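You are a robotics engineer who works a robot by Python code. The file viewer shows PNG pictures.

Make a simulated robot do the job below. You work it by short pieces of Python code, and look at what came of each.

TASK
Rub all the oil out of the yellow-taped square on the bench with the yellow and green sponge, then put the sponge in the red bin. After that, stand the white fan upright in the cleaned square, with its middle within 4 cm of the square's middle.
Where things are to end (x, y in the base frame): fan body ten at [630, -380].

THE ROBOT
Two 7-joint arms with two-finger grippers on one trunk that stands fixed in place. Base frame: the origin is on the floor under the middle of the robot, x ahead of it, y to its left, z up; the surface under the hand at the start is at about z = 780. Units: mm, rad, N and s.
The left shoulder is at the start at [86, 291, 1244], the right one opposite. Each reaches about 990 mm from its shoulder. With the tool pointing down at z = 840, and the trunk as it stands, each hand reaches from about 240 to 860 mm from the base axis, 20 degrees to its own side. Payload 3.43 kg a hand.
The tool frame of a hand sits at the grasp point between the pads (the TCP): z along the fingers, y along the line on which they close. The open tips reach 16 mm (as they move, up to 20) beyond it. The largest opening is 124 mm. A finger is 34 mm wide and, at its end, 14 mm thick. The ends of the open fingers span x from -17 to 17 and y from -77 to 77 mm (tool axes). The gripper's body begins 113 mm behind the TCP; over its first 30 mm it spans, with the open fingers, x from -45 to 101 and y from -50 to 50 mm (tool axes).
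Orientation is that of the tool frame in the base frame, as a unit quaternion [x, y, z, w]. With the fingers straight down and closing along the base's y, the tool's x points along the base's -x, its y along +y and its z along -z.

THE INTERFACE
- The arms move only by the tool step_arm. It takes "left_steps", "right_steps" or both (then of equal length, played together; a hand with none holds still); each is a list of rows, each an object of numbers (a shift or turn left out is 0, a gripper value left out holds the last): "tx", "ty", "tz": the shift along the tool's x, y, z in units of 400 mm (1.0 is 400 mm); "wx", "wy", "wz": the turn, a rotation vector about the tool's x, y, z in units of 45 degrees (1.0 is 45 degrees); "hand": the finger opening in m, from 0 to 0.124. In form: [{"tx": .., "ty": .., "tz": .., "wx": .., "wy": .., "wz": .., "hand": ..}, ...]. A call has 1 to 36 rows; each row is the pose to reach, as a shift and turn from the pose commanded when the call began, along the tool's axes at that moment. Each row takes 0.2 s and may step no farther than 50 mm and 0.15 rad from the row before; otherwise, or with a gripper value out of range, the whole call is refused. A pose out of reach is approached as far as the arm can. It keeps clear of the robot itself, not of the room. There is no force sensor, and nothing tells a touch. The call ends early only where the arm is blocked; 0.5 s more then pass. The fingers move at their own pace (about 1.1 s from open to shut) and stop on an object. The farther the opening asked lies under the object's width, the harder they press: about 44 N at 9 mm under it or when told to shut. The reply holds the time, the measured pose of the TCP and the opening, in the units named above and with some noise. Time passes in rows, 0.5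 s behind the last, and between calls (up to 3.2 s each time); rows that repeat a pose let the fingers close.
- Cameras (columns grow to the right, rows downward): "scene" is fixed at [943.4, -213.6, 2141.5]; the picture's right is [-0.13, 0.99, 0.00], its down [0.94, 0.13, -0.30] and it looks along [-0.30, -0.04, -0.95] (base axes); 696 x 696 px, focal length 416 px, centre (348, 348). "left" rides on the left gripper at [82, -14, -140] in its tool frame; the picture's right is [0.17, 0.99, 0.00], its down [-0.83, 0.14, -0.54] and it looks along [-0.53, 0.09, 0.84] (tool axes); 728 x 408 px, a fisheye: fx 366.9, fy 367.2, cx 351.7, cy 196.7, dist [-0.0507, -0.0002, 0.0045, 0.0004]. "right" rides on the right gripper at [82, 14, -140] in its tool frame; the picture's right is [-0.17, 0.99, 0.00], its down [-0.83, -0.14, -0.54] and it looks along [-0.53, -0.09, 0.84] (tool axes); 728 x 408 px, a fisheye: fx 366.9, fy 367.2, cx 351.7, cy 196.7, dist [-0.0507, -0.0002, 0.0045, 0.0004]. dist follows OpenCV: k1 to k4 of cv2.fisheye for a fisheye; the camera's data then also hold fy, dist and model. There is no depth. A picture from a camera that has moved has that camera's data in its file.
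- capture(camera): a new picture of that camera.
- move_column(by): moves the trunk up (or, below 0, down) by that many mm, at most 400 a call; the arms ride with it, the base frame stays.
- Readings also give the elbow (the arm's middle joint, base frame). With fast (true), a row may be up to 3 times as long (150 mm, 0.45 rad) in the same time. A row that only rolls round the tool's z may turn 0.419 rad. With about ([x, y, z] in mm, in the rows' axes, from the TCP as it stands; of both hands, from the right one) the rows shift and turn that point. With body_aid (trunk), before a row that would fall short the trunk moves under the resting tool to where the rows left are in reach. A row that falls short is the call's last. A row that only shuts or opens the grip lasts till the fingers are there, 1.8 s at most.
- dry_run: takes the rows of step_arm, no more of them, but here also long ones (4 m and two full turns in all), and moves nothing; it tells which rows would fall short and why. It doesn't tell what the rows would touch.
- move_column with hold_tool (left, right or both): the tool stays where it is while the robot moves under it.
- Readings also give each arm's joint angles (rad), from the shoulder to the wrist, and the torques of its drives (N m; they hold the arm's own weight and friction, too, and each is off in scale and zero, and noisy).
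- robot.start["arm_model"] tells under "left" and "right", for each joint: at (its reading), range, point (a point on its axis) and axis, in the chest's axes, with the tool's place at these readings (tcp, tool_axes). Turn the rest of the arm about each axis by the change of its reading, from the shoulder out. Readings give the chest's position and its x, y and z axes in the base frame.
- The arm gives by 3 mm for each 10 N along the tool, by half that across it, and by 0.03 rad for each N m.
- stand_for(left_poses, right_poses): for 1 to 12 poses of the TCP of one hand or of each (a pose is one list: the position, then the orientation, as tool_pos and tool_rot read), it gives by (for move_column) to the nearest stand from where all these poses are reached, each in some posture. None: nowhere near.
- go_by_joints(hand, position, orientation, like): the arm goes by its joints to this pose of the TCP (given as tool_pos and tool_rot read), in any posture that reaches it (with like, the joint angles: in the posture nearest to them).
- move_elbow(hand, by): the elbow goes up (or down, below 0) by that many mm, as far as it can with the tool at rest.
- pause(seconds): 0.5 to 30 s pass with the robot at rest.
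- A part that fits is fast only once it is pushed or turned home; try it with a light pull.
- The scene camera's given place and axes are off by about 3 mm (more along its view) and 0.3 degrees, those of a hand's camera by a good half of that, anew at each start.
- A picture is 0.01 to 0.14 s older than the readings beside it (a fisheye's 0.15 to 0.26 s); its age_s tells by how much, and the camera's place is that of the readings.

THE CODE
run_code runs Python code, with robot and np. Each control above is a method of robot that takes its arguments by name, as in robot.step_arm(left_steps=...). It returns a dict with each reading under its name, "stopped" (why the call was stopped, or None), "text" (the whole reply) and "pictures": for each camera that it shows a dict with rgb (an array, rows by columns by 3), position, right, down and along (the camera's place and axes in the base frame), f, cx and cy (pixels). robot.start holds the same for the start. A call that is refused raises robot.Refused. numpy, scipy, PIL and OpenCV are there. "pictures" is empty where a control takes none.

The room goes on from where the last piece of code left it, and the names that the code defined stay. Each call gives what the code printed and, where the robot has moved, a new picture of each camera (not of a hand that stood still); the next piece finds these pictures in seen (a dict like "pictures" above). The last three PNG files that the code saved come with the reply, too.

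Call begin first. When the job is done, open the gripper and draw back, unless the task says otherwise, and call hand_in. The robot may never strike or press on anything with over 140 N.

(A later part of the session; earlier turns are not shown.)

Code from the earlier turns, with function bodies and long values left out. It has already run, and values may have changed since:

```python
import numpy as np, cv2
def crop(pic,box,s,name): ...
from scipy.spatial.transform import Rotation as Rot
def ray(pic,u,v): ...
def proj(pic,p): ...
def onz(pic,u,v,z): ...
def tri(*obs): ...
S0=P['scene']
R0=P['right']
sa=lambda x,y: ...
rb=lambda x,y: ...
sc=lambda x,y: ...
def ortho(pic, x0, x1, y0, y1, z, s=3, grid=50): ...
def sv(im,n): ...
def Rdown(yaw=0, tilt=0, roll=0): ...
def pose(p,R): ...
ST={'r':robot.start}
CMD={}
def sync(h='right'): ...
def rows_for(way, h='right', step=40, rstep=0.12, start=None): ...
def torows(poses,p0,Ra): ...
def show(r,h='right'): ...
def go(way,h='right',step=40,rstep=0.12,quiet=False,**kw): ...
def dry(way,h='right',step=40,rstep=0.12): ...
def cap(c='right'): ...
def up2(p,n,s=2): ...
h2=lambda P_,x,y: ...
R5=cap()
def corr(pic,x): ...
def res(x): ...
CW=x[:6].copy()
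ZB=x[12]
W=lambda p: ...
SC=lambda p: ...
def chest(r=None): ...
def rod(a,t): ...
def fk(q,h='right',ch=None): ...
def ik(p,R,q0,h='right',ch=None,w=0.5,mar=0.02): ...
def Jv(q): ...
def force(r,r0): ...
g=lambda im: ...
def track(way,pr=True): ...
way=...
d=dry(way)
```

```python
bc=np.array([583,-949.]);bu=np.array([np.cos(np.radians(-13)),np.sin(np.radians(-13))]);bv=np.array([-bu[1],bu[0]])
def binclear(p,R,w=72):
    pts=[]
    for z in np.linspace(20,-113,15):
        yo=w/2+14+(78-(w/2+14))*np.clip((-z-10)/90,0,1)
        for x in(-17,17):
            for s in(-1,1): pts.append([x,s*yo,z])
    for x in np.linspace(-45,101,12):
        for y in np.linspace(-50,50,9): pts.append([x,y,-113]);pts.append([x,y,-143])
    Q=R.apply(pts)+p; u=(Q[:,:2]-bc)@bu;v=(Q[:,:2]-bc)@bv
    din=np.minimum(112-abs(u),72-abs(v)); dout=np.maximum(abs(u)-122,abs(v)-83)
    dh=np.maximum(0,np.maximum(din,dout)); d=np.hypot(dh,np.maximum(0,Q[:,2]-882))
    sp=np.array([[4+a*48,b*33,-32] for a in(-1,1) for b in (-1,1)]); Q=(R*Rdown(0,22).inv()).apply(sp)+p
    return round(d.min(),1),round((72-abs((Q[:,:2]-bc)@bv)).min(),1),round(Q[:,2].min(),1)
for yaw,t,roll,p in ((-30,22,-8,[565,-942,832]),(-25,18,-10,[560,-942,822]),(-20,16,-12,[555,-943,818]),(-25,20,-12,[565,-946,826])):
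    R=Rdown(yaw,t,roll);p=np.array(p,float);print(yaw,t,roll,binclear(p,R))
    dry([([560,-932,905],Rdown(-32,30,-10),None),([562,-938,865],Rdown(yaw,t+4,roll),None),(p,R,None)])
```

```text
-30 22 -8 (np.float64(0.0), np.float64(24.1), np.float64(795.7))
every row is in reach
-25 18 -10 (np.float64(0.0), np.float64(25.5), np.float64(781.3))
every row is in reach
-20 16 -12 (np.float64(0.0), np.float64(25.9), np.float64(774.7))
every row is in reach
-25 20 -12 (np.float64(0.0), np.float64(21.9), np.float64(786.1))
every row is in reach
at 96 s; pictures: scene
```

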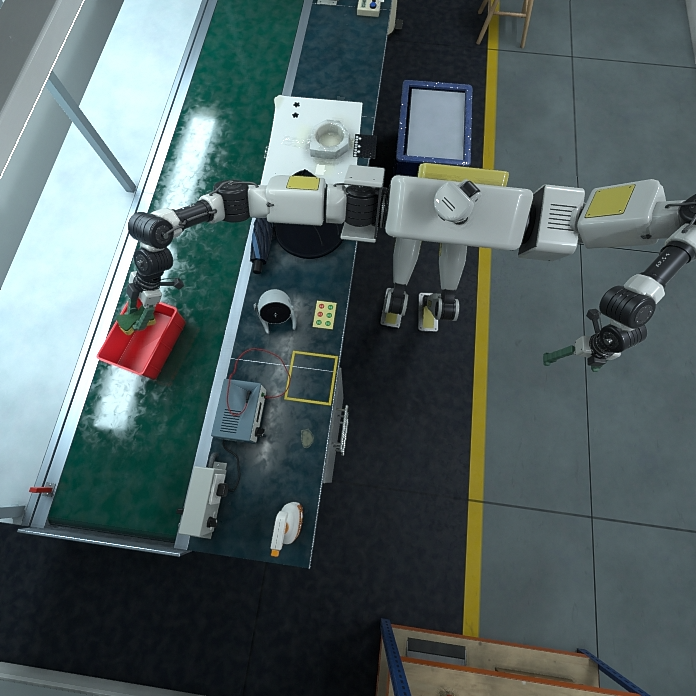

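```python
q0=np.array([2.67,1.26,-1.92,0.68,-1.24,-0.08,1.53]);c=[]
for yaw in(-15,-25,-35,-45):
  for t in(16,20,24):
    for roll in(0,-4,-8):
      for x in(540,555,570):
        for dv in(-12,-6,0,6):
          for z in(828,836):
            y=-949+(x-583)*np.tan(np.radians(-13))+dv
            R=Rdown(yaw,t,roll);p=np.array([x,y,z]);b=binclear(p,R)
            if b[0]>=7 and b[1]>12: c.append((b,yaw,t,roll,p))
print(len(c));c.sort(key=lambda a:-a[0][0]+0.4*a[0][2]);n=0
for b,yaw,t,roll,p in c[:150]:
    q,e=ik(p,Rdown(yaw,t,roll),q0,mar=0.05)
    if e<0.5: print([float(a) for a in b],yaw,t,roll,p.round(),q.round(2));n+=1
    if n>14:break
```

```text
21
[7.0, 22.8, 802.5] -25 24 0 [ 540. -945.  836.] [ 2.74  1.18 -2.25  0.37 -1.23  0.44  1.28]
[7.0, 22.8, 802.5] -25 24 0 [ 555. -949.  836.] [ 2.73  1.11 -2.51  0.35 -1.08  0.67  1.44]
at 96 s; pictures: none, as the robot has not moved
```

```python
TC=dict(R0);TC['position']=np.array([82,14,-140.]);
Rt0=Rot.from_quat(robot.start['right_tool_rot']).inv()
for k in('right','down','along'):TC[k]=Rt0.apply(R0[k])
TC=corr(TC,CW)
def onx(u,v,x=17):
    o,d=ray(TC,u,v);return (o+d*(x-o[0])/d[0]).round(1)
print('w=29');
for u,v in[(308,745),(345,660),(405,560),(455,470),(500,390),(530,345),(1118,685),(1075,600),(1000,490),(935,400),(850,295),(368,763),(1019,720),(312,790),(1096,760),(1165,795),(255,810)]:print((u,v),onx(u/2,v/2))
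print('w=55')
for u,v in[(303,752),(350,630),(420,480),(490,340),(1125,690),(1075,570),(1000,450),(920,320),(880,255)]:print((u,v),onx(u/2,v/2))
print('w=124')
for u,v in[(292,770),(305,640),(325,520),(355,400),(368,350),(1140,715),(1128,600),(1100,470),(1065,340),(1030,265)]:print((u,v),onx(u/2,v/2))
```

```text
w=29
(308, 745) [  17.   -45.5 -103.8]
(345, 660) [ 17.  -44.4 -89.3]
(405, 560) [ 17.  -40.5 -69.7]
(455, 470) [ 17.  -37.8 -48.2]
(500, 390) [ 17.  -35.2 -23.7]
(530, 345) [ 17.  -32.5  -6.6]
(1118, 685) [  17.    50.2 -104.8]
(1075, 600) [ 17.   49.3 -91.7]
(1000, 490) [ 17.   46.  -70.4]
(935, 400) [ 17.   42.6 -47.3]
(850, 295) [17.  35.7 -6.4]
(368, 763) [  17.   -35.2 -105.5]
(1019, 720) [  17.    37.9 -105.8]
(312, 790) [  17.   -42.5 -110.4]
(1096, 760) [  17.    44.7 -113. ]
(1165, 795) [  17.    50.8 -119.6]
(255, 810) [  17.   -50.8 -115. ]
w=55
(303, 752) [  17.  -46. -105.]
(350, 630) [ 17.  -45.6 -83.7]
(420, 480) [ 17.  -44.3 -49.9]
(490, 340) [ 17.  -43.6  -0.6]
(1125, 690) [  17.    50.7 -105.7]
(1075, 570) [ 17.   51.  -87.1]
(1000, 450) [ 17.   48.8 -62.1]
(920, 320) [ 17.   46.9 -20.9]
(880, 255) [17.  46.2 11.9]
w=124
(292, 770) [  17.   -46.8 -108. ]
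(305, 640) [ 17.  -53.4 -85.8]
(325, 520) [ 17.  -61.6 -58.4]
(355, 400) [ 17.  -73.  -17.6]
(368, 350) [ 17.  -80.5   7.1]
(1140, 715) [  17.    51.3 -109.4]
(1128, 600) [ 17.   55.9 -93.7]
(1100, 470) [ 17.   62.  -70.4]
(1065, 340) [ 17.   71.6 -35.2]
(1030, 265) [17.  77.9 -2.9]
at 96 s; pictures: none, as the robot has not moved
```

```python
def binclear(p,R,w=76):
    pts=[]
    for z in np.linspace(20,-113,15):
        yo=np.interp(z,[-113,0],[52,w/2+18])
        for x in(-19,19):
            for s in(-1,1): pts.append([x,s*yo,z])
    for x in np.linspace(-45,101,16):
        for y in np.linspace(-50,50,11): pts.append([x,y,-113]);pts.append([x,y,-143])
    Q=R.apply(pts)+p; u=(Q[:,:2]-bc)@bu;v=(Q[:,:2]-bc)@bv
    din=np.minimum(112-abs(u),72-abs(v)); dout=np.maximum(abs(u)-122,abs(v)-83)
    dh=np.maximum(0,np.maximum(din,dout)); d=np.hypot(dh,np.maximum(0,Q[:,2]-882))
    sp=np.array([[4+a*48,b*33,-32] for a in(-1,1) for b in (-1,1)]); Q=(R*Rdown(0,22).inv()).apply(sp)+p
    return round(d.min(),1),round((72-abs((Q[:,:2]-bc)@bv)).min(),1),round(Q[:,2].min(),1)
c=[]
for yaw in(-15,-25,-35,-45):
  for t in(16,20,24):
    for roll in(0,-4,-8):
      for x in(540,555,570):
        for dv in(-10,-5,0,5):
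          for z in(822,828,836):
            y=-949+(x-583)*np.tan(np.radians(-13))+dv
            R=Rdown(yaw,t,roll);p=np.array([x,y,z]);b=binclear(p,R)
            if b[0]>=8 and b[1]>12: c.append((b,yaw,t,roll,p))
print(len(c));c.sort(key=lambda a:-a[0][0]+0.25*a[0][2]);n=0
for b,yaw,t,roll,p in c[:250]:
    q,e=ik(p,Rdown(yaw,t,roll),q0,mar=0.05)
    if e<0.5 and q[3]>0.3: print([float(a) for a in b],yaw,t,roll,p.round(),q.round(2));n+=1
    if n>14:break
```

```text
268
[15.1, 37.2, 788.5] -15 24 0 [ 540. -939.  822.] [ 2.74  1.17 -2.44  0.39 -1.13  0.67  1.21]
[15.1, 37.2, 794.5] -15 24 0 [ 540. -939.  828.] [ 2.76  1.16 -2.47  0.38 -1.13  0.69  1.22]
[12.9, 35.1, 786.3] -15 24 -4 [ 540. -939.  822.] [ 2.71  1.25 -2.06  0.46 -1.25  0.28  1.08]
[12.9, 35.1, 786.3] -15 24 -4 [ 555. -943.  822.] [ 2.7   1.16 -2.31  0.39 -1.15  0.52  1.18]
[12.8, 35.0, 786.0] -15 20 -4 [ 540. -939.  822.] [ 2.73  1.12 -2.5   0.38 -1.14  0.64  1.23]
[13.2, 35.0, 792.0] -15 20 -4 [ 540. -939.  828.] [ 2.73  1.11 -2.52  0.36 -1.15  0.67  1.22]
[13.2, 35.1, 792.3] -15 24 -4 [ 540. -939.  828.] [ 2.73  1.24 -2.08  0.45 -1.26  0.29  1.07]
[13.2, 35.1, 792.3] -15 24 -4 [ 555. -943.  828.] [ 2.72  1.15 -2.34  0.39 -1.15  0.54  1.19]
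[13.2, 35.1, 792.3] -15 24 -4 [ 570. -946.  828.] [ 2.65  1.08 -2.52  0.3  -1.02  0.75  1.31]
[15.1, 37.2, 802.5] -15 24 0 [ 540. -939.  836.] [ 2.78  1.15 -2.52  0.38 -1.13  0.71  1.23]
[11.1, 29.1, 788.2] -25 20 0 [ 540. -939.  822.] [ 2.67  1.09 -2.52  0.31 -1.15  0.72  1.41]
[10.4, 35.1, 786.3] -15 24 -4 [ 570. -946.  822.] [ 2.67  1.1  -2.52  0.35 -1.01  0.72  1.33]
[10.6, 32.7, 788.5] -15 24 0 [ 540. -934.  822.] [ 2.74  1.19 -2.33  0.4  -1.19  0.57  1.16]
[10.6, 32.7, 788.5] -15 24 0 [ 555. -938.  822.] [ 2.7   1.13 -2.52  0.36 -1.06  0.76  1.3 ]
[13.5, 35.1, 800.3] -15 24 -4 [ 540. -939.  836.] [ 2.75  1.22 -2.11  0.43 -1.27  0.31  1.06]
at 96 s; pictures: none, as the robot has not moved
```

```python
Rb=Rdown(-18,24,-4);pb=np.array([545,-940,819.])
way=[([548,-932,925],Rdown(-22,32,-12),None),([545,-938,870],Rdown(-18,27,-7),None),(pb,Rb,None)]
print([ [float(a) for a in binclear(p,R,30)] for p,R,_ in rows_for(way,'right',20,0.08)],binclear(pb,Rb))
d=dry(way)
if 'every row' in d['text']:
    r=go(way,step=15,rstep=0.07)
    R16=cap();up2(R16,'a.png');crop(cap('scene'),(80,230,220,400),5,'b.png')
```

```text
[[49.3, 12.3, 907.8], [44.8, 16.0, 901.8], [41.1, 20.0, 896.0], [38.6, 24.3, 890.4], [37.3, 28.8, 885.0], [37.4, 33.6, 879.8], [33.8, 34.6, 863.3], [29.5, 34.0, 846.9], [26.2, 33.5, 830.5], [22.1, 33.2, 814.8], [19.1, 32.9, 799.0], [15.8, 32.7, 783.3]] (np.float64(10.1), np.float64(32.7), np.float64(783.3))
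every row is in reach
t 99.1 pos [ 544.5 -937.5  818.4] err [-0.5  2.5 -0.6] rerr [-0.     0.     0.004] w 29.1 stopped None
   q [2.538, 1.22, -1.635, 0.323, -1.323, 0.042, 0.958] tau [21.44, -7.07, 5.53, 0.76, 1.04, 0.18, -0.03] elbow [285.7, -641.9, 1082.4] chest [112.3, -0.7, 1055.9]
at 99 s; pictures: scene, right, a.png, b.png
```

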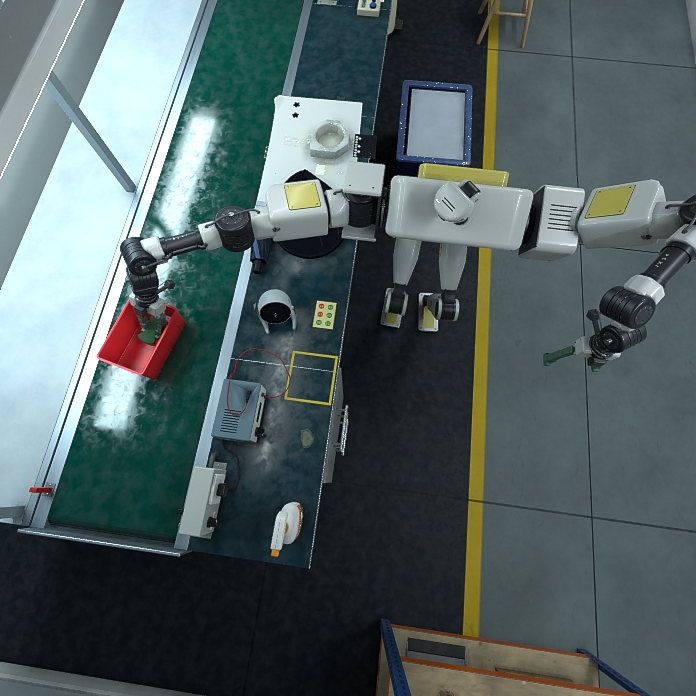

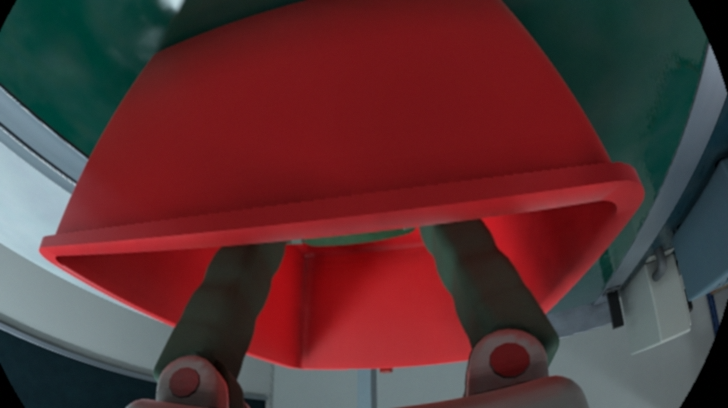

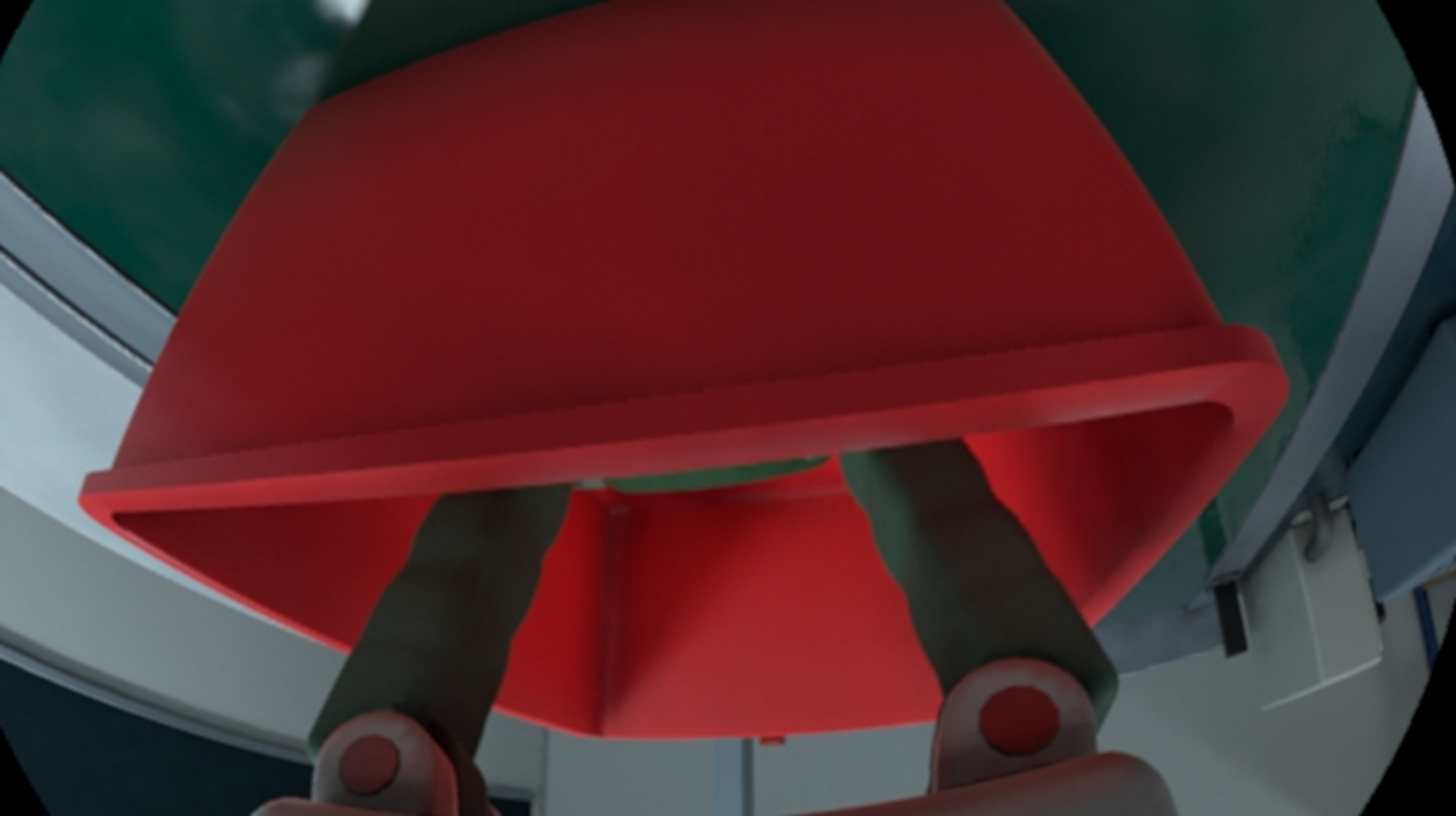

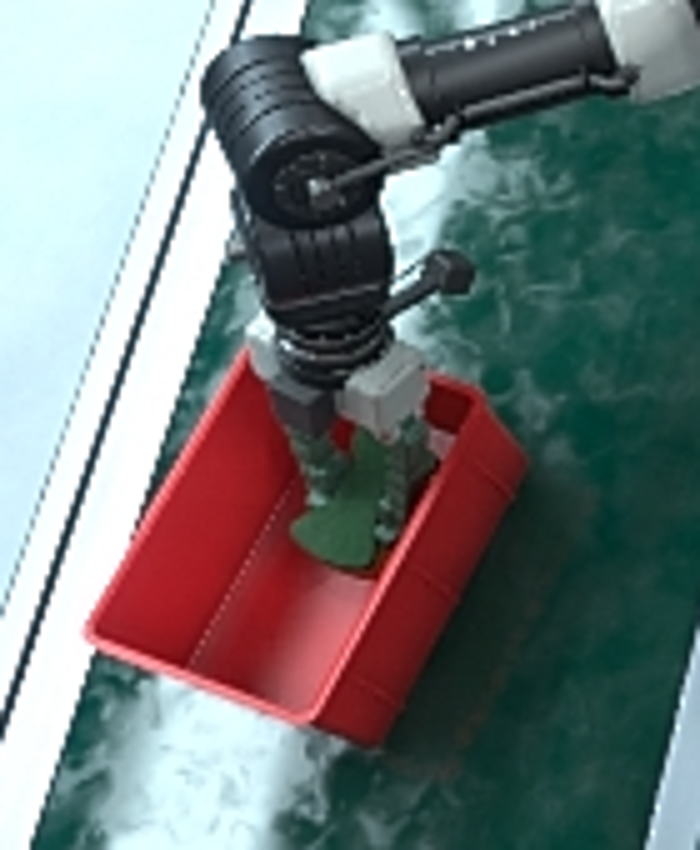

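```python
r=go([(pb,Rb,45,2),(pb,Rb,60,2),(pb,Rb,78,2),(pb,Rb,78,3)])
way=[([545,-938,870],Rdown(-18,27,-7),None),([548,-932,925],Rdown(-22,32,-12),None),([555,-915,960],Rdown(-42,40),None)]
d=dry(way)
if 'every row' in d['text']:
    r=go(way,step=15,rstep=0.07)
    R16=cap();up2(R16,'a.png');crop(cap('scene'),(80,230,220,400),5,'b.png')
```

```text
t 101.4 pos [ 545.5 -938.2  819.4] err [0.5 1.8 0.4] rerr [-0.002  0.     0.003] w 77.6 stopped None
   q [2.539, 1.22, -1.637, 0.323, -1.325, 0.042, 0.956] tau [20.73, -7.21, 5.28, 0.94, 1.04, 0.27, -0.11] elbow [285.7, -641.9, 1082.4] chest [112.1, -0.7, 1056.0]
every row is in reach
t 104.7 pos [ 555.6 -916.4  957.9] err [ 0.6 -1.4 -2.1] rerr [0.002 0.001 0.   ] w 77.6 stopped None
   q [2.707, 1.492, -1.407, 1.105, -1.414, -0.431, 1.744] tau [15.13, -10.38, 10.87, 1.79, 1.6, -0.16, -0.08] elbow [183.1, -674.2, 1072.8] chest [112.2, -0.7, 1056.0]
at 105 s; pictures: scene, right, a.png, b.png
```

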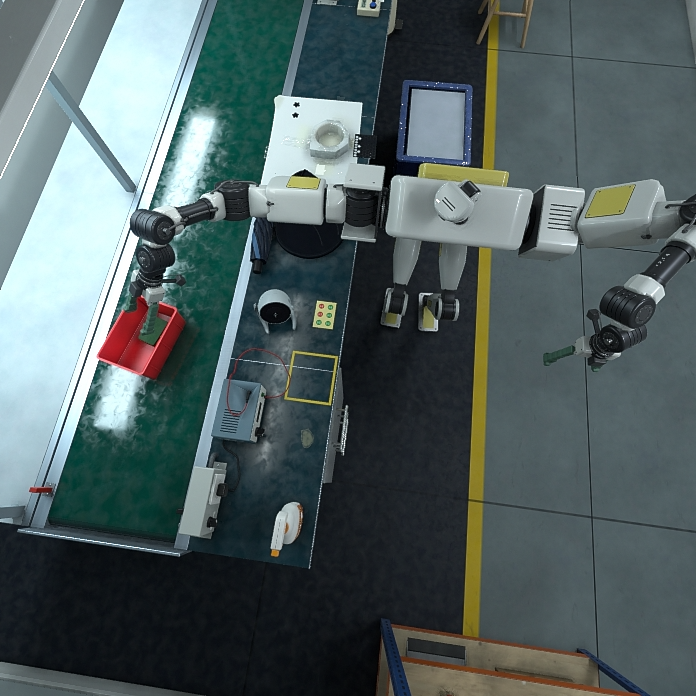

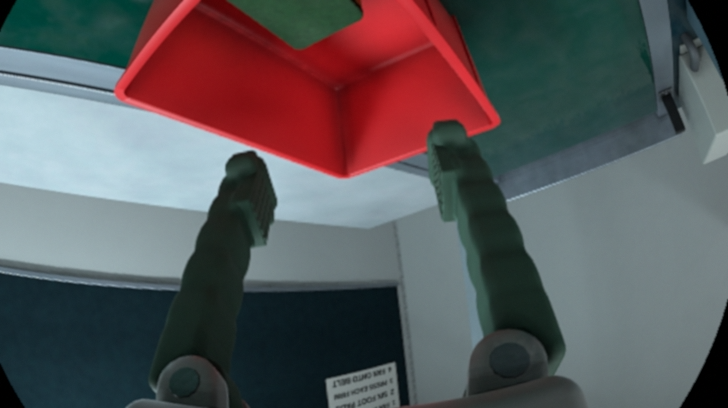

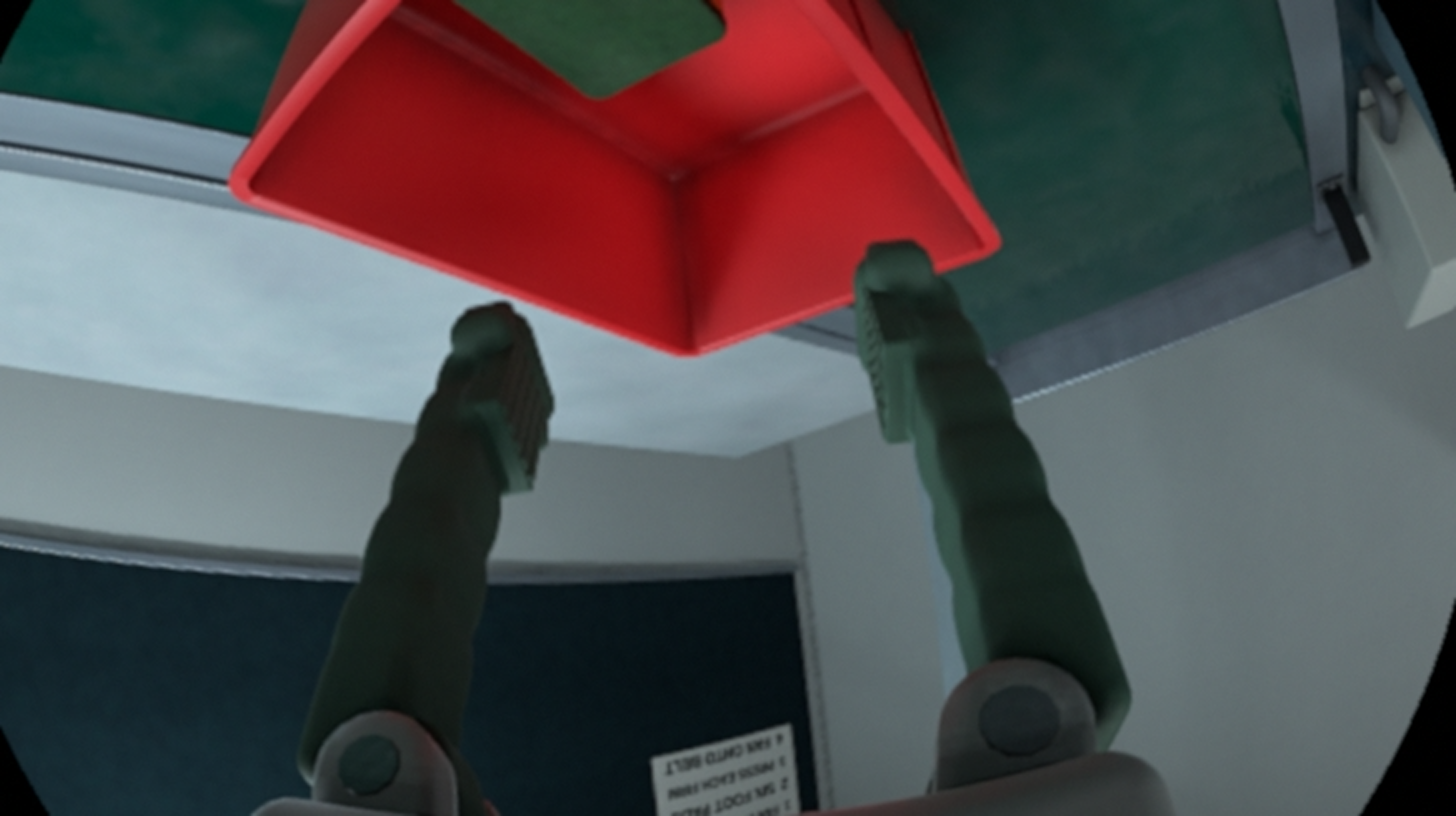

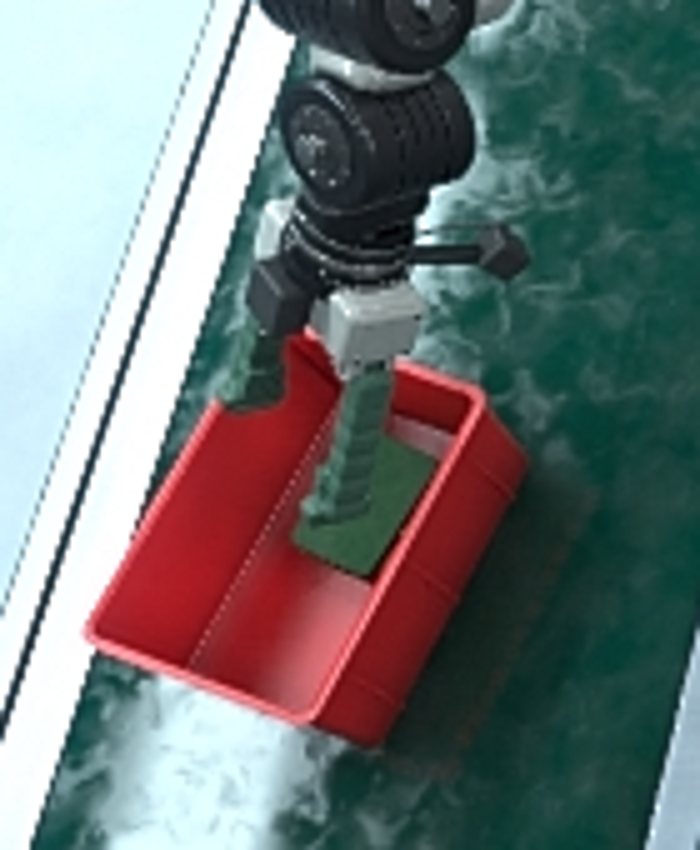

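```python
r=go([([540,-860,965],Rdown(-45,42),124)],step=30)
r=robot.move_column(by=200);ST['r']=r;print(r['text']);sync('right');sync('left')
pt=np.array([470,-620,1120.]);Rt=Rdown(15,0)
qd,e=ik(pt,Rt,np.array([0.276,2.065,0.075,1.878,-1.211,0.389,1.8]));print(qd.round(2),e)
qa=np.array(r['right_joint angles'])
for s_ in np.linspace(0,1,7):
    a,B,pts,_=fk(qa+(qd-qa)*s_); print('  ',a.round(),pts[3].round(),pts[4].round())
```

```text
clock: 106.0
left_tool_pos: [515.8, 401.0, 937.0]
left_tool_rot: [0.0, 1.0, 0.0, 0.0]
left_width: 123.9
left_joint angles: [0.347, 2.41, 0.527, 2.046, -1.161, 0.67, 2.571]
left_joint torques: [14.2, 7.95, 5.81, -6.56, -0.2, 0.33, -0.02]
left_elbow: [259.7, 537.5, 1313.8]
right_tool_pos: [546.7, -885.6, 961.8]
right_tool_rot: [0.349, 0.869, -0.131, 0.326]
right_width: 123.9
right_joint angles: [2.69, 1.543, -1.391, 1.299, -1.47, -0.468, 1.922]
right_joint torques: [14.89, -10.29, 11.82, 0.89, 1.64, -0.35, -0.07]
right_elbow: [164.7, -674.9, 1064.5]
right hand out of reach, approached as far as the arm can: row 2 (row 2: joint 1, 5 at its end (1 is at the shoulder); short by 26.0 mm and 0.035 rad)
right joints allow a turn about the tool's z of: [1.047, -4.887]
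trunk travel left (down, up): [-196.0, 395.0]
chest position: [112.2, -0.7, 1056.0]
chest axes: [[0.7577, 0.0, -0.6526], [0.0, 1.0, 0.0], [0.6526, 0.0, 0.7577]]
t 106.0 pos [ 546.7 -885.6  961.8] err [  6.7 -25.6  -3.2] rerr [0.011 0.011 0.022] w 123.9 stopped None
   q [2.69, 1.543, -1.391, 1.299, -1.47, -0.468, 1.922] tau [14.89, -10.29, 11.82, 0.89, 1.64, -0.35, -0.07] elbow [164.7, -674.9, 1064.5] chest [112.2, -0.7, 1056.0]
clock: 108.9
left_tool_pos: [516.9, 400.9, 1136.3]
left_tool_rot: [0.0, 1.0, 0.0, -0.001]
left_width: 123.9
left_joint angles: [0.108, 2.496, 0.503, 1.904, -1.11, 0.707, 2.52]
left_joint torques: [17.16, 7.21, 5.82, -7.2, -0.32, 0.41, 0.01]
left_elbow: [247.2, 513.4, 1514.3]
right_tool_pos: [548.6, -884.7, 1161.7]
right_tool_rot: [0.348, 0.87, -0.131, 0.324]
right_width: 123.9
right_joint angles: [2.173, 1.422, -0.986, 1.15, -1.468, -0.55, 1.854]
right_joint torques: [18.57, -1.69, 10.83, 1.54, 1.55, -0.46, -0.1]
right_elbow: [166.3, -667.9, 1264.1]
trunk travel left (down, up): [-396.0, 195.0]
chest position: [71.0, 0.2, 1250.2]
chest axes: [[0.856, -0.0001, -0.5169], [0.0001, 1.0, 0.0], [0.5169, -0.0001, 0.856]]
[ 0.28  2.26  0.11  1.65 -1.3   0.64  1.61] 0.0009323325014938305
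   [ 549. -885. 1162.] [ 170. -667. 1262.] [ 379. -778. 1406.]
   [ 498. -886. 1113.] [ 120. -675. 1255.] [ 338. -795. 1376.]
   [ 452. -879. 1107.] [  76. -675. 1279.] [ 303. -793. 1382.]
   [ 427. -854. 1127.] [  54. -665. 1327.] [ 296. -771. 1412.]
   [ 431. -804. 1149.] [  64. -647. 1386.] [ 324. -726. 1444.]
   [ 453. -724. 1151.] [ 109. -621. 1439.] [ 383. -659. 1456.]
   [ 470. -620. 1120.] [ 182. -586. 1470.] [ 456. -574. 1429.]
at 109 s; pictures: scene, right, left
```

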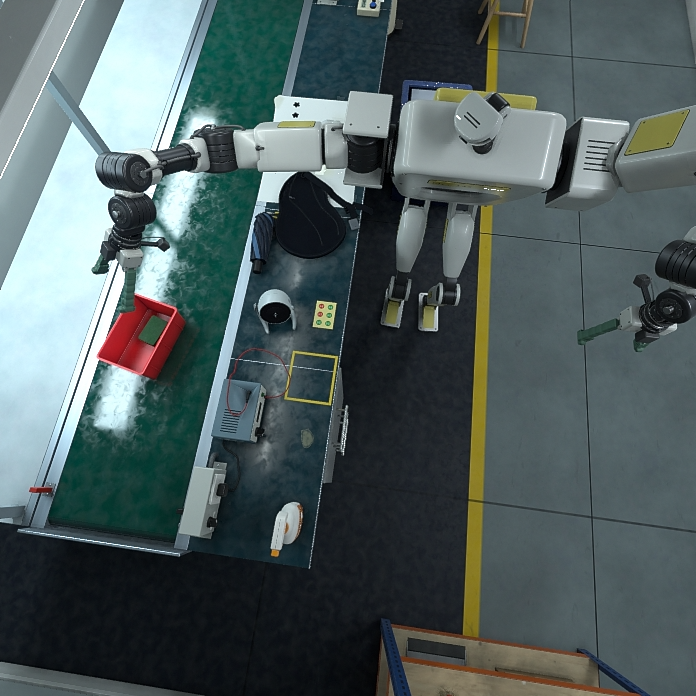

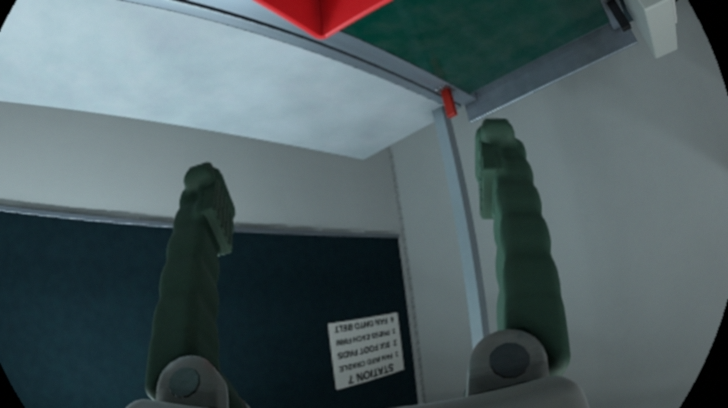

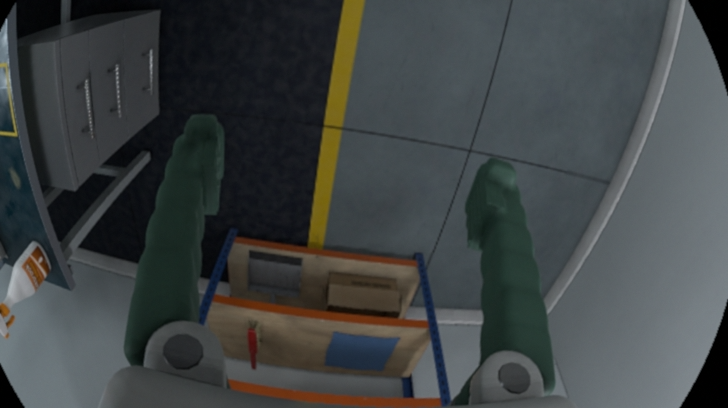

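```python
r=robot.go_by_joints(hand='right',position=pt.tolist(),orientation=Rt.as_quat().tolist(),like=qd.tolist());ST['r']=r;CMD['right']=(pt,Rt);show(r)
r=go([([560,-420,1020],Rdown(0),None),([600,-385,900],Rdown(0),None)])
Q1=cap()
sv(g(np.hstack([ortho(W(R5),530,735,-480,-290,ZB,3.4,0),ortho(W(Q1),530,735,-480,-290,ZB,3.4,0)])),'a.png')
r=go([([600,-440,960],Rdown(100),None),([590,-480,930],Rdown(195),None)])
F1=cap();sv(cv2.resize(np.clip(F1['rgb']*1.7,0,255).astype(np.uint8),None,fx=2,fy=2,interpolation=cv2.INTER_CUBIC),'b.png')
```

```text
t 115.3 pos [ 470.  -618.  1119.4] err [ 0.   2.  -0.6] rerr [-0.001 -0.004 -0.005] w 123.9 stopped None
   q [0.29, 2.281, 0.077, 1.662, -1.248, 0.656, 1.637] tau [19.62, 17.01, 9.75, -3.78, 0.06, -0.1, -0.04] elbow [178.9, -580.5, 1478.5] chest [70.5, 0.2, 1250.7]
t 118.0 pos [ 600.1 -383.6  900.6] err [0.1 1.4 0.6] rerr [0.    0.004 0.   ] w 123.9 stopped None
   q [-0.618, 2.445, 0.829, 1.648, -1.08, 0.274, 2.475] tau [34.48, 3.44, 10.28, -2.13, 0.12, -0.14, -0.02] elbow [382.5, -520.2, 1337.0] chest [71.0, -1.3, 1246.4]
t 124.1 pos [ 590.9 -478.8  929.6] err [ 0.9  1.2 -0.4] rerr [0.002 0.002 0.003] w 123.9 stopped None
   q [-0.38, 2.424, 0.442, 1.623, -0.88, 0.44, -1.047] tau [33.35, 7.94, 8.74, -2.88, 0.15, 0.04, -0.07] elbow [341.4, -535.8, 1392.9] chest [70.8, -1.2, 1246.4]
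at 124 s; pictures: scene, right, a.png, b.png
```

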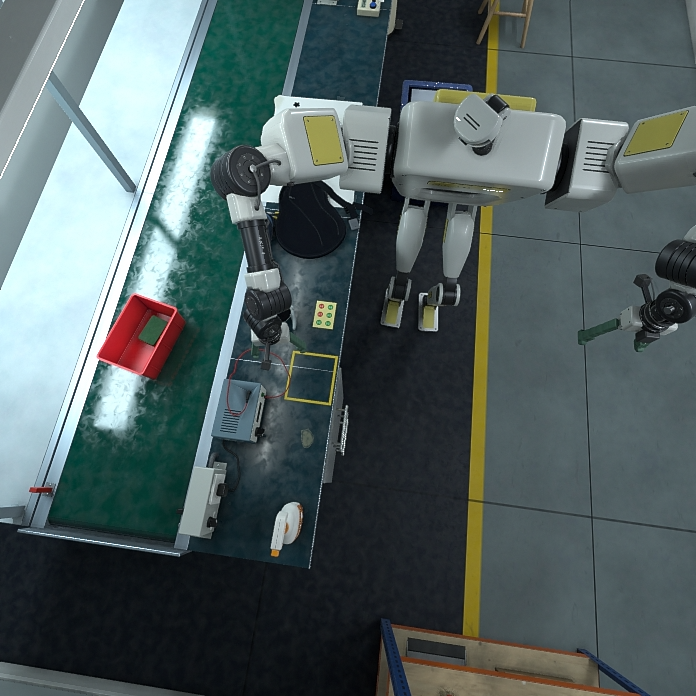

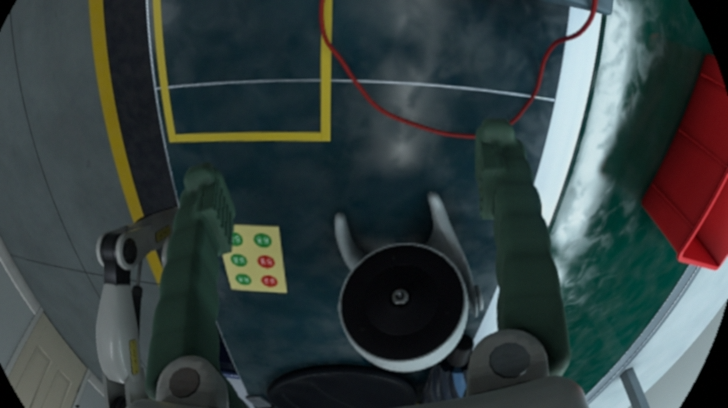

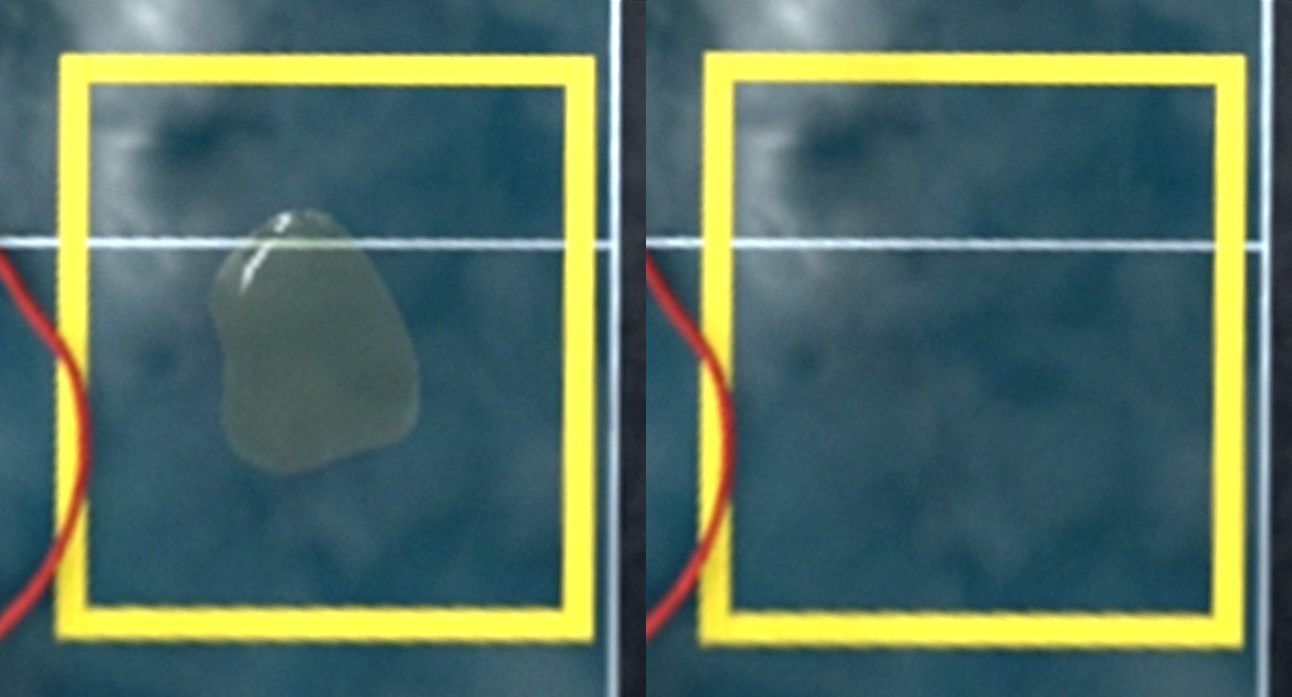

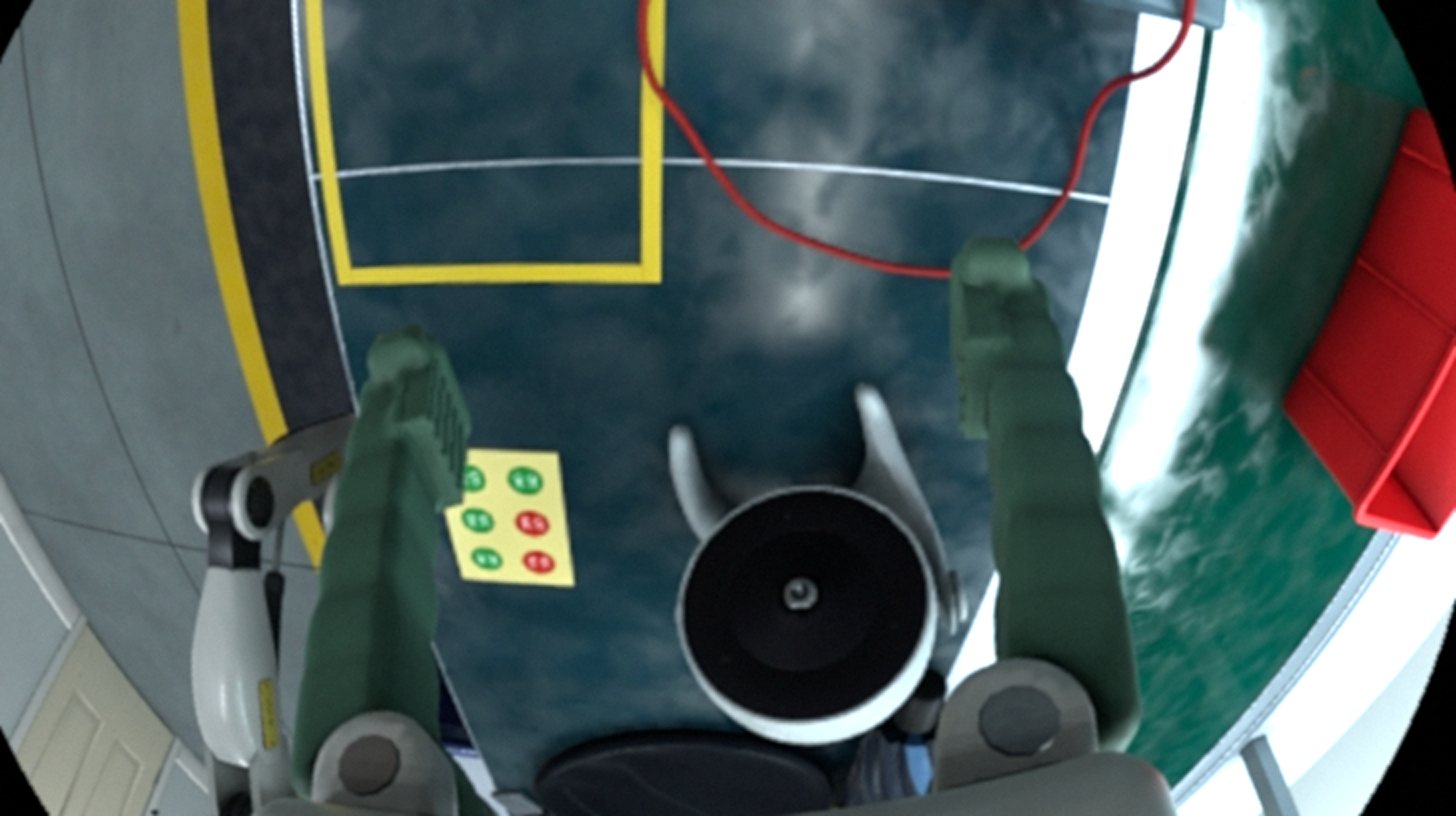

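```python
def up2b(p,n,k=1.6,s=2): sv(cv2.resize(np.clip(p['rgb']*k,0,255).astype(np.uint8),None,fx=s,fy=s,interpolation=cv2.INTER_CUBIC),n)
r=go([([560,-440,980],Rdown(240),None),([410,-420,960],Rdown(283),None)])
F2=cap();up2b(F2,'a.png')
r=go([([432,-540,1000],Rdown(283),None)])
F3=cap();up2b(F3,'b.png')
r=go([([460,-580,1000],Rdown(195),None),([465,-640,960],Rdown(107),None)])
F4=cap();up2b(F4,'c.png')
```

```text
t 127.4 pos [ 409.7 -418.2  961. ] err [-0.3  1.8  1. ] rerr [-0.002 -0.006  0.001] w 123.9 stopped None
   q [-0.005, 2.204, 0.372, 2.339, -1.009, 0.192, -2.253] tau [19.49, 11.51, 9.4, -1.78, 0.12, 0.07, -0.01] elbow [237.4, -594.3, 1423.5] chest [71.0, 0.1, 1246.3]
t 128.6 pos [ 431.8 -541.2  999.2] err [-0.2 -1.2 -0.8] rerr [ 0.003 -0.005 -0.002] w 123.9 stopped None
   q [0.246, 2.075, 0.15, 2.051, -1.171, 0.339, -2.702] tau [17.5, 16.98, 10.8, -2.13, 0.08, -0.05, -0.01] elbow [174.4, -625.6, 1409.9] chest [70.8, -0.1, 1246.3]
t 134.1 pos [ 464.6 -639.   958.7] err [-0.4  1.  -1.3] rerr [ 0.001  0.004 -0.003] w 123.9 stopped None
   q [0.028, 1.979, 0.244, 1.682, -1.227, 0.318, 0.026] tau [20.07, 18.5, 11.59, -2.39, 0.1, 0.04, -0.12] elbow [193.0, -641.2, 1362.6] chest [69.6, 1.1, 1247.2]
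at 134 s; pictures: scene, right, a.png, b.png, c.png
```

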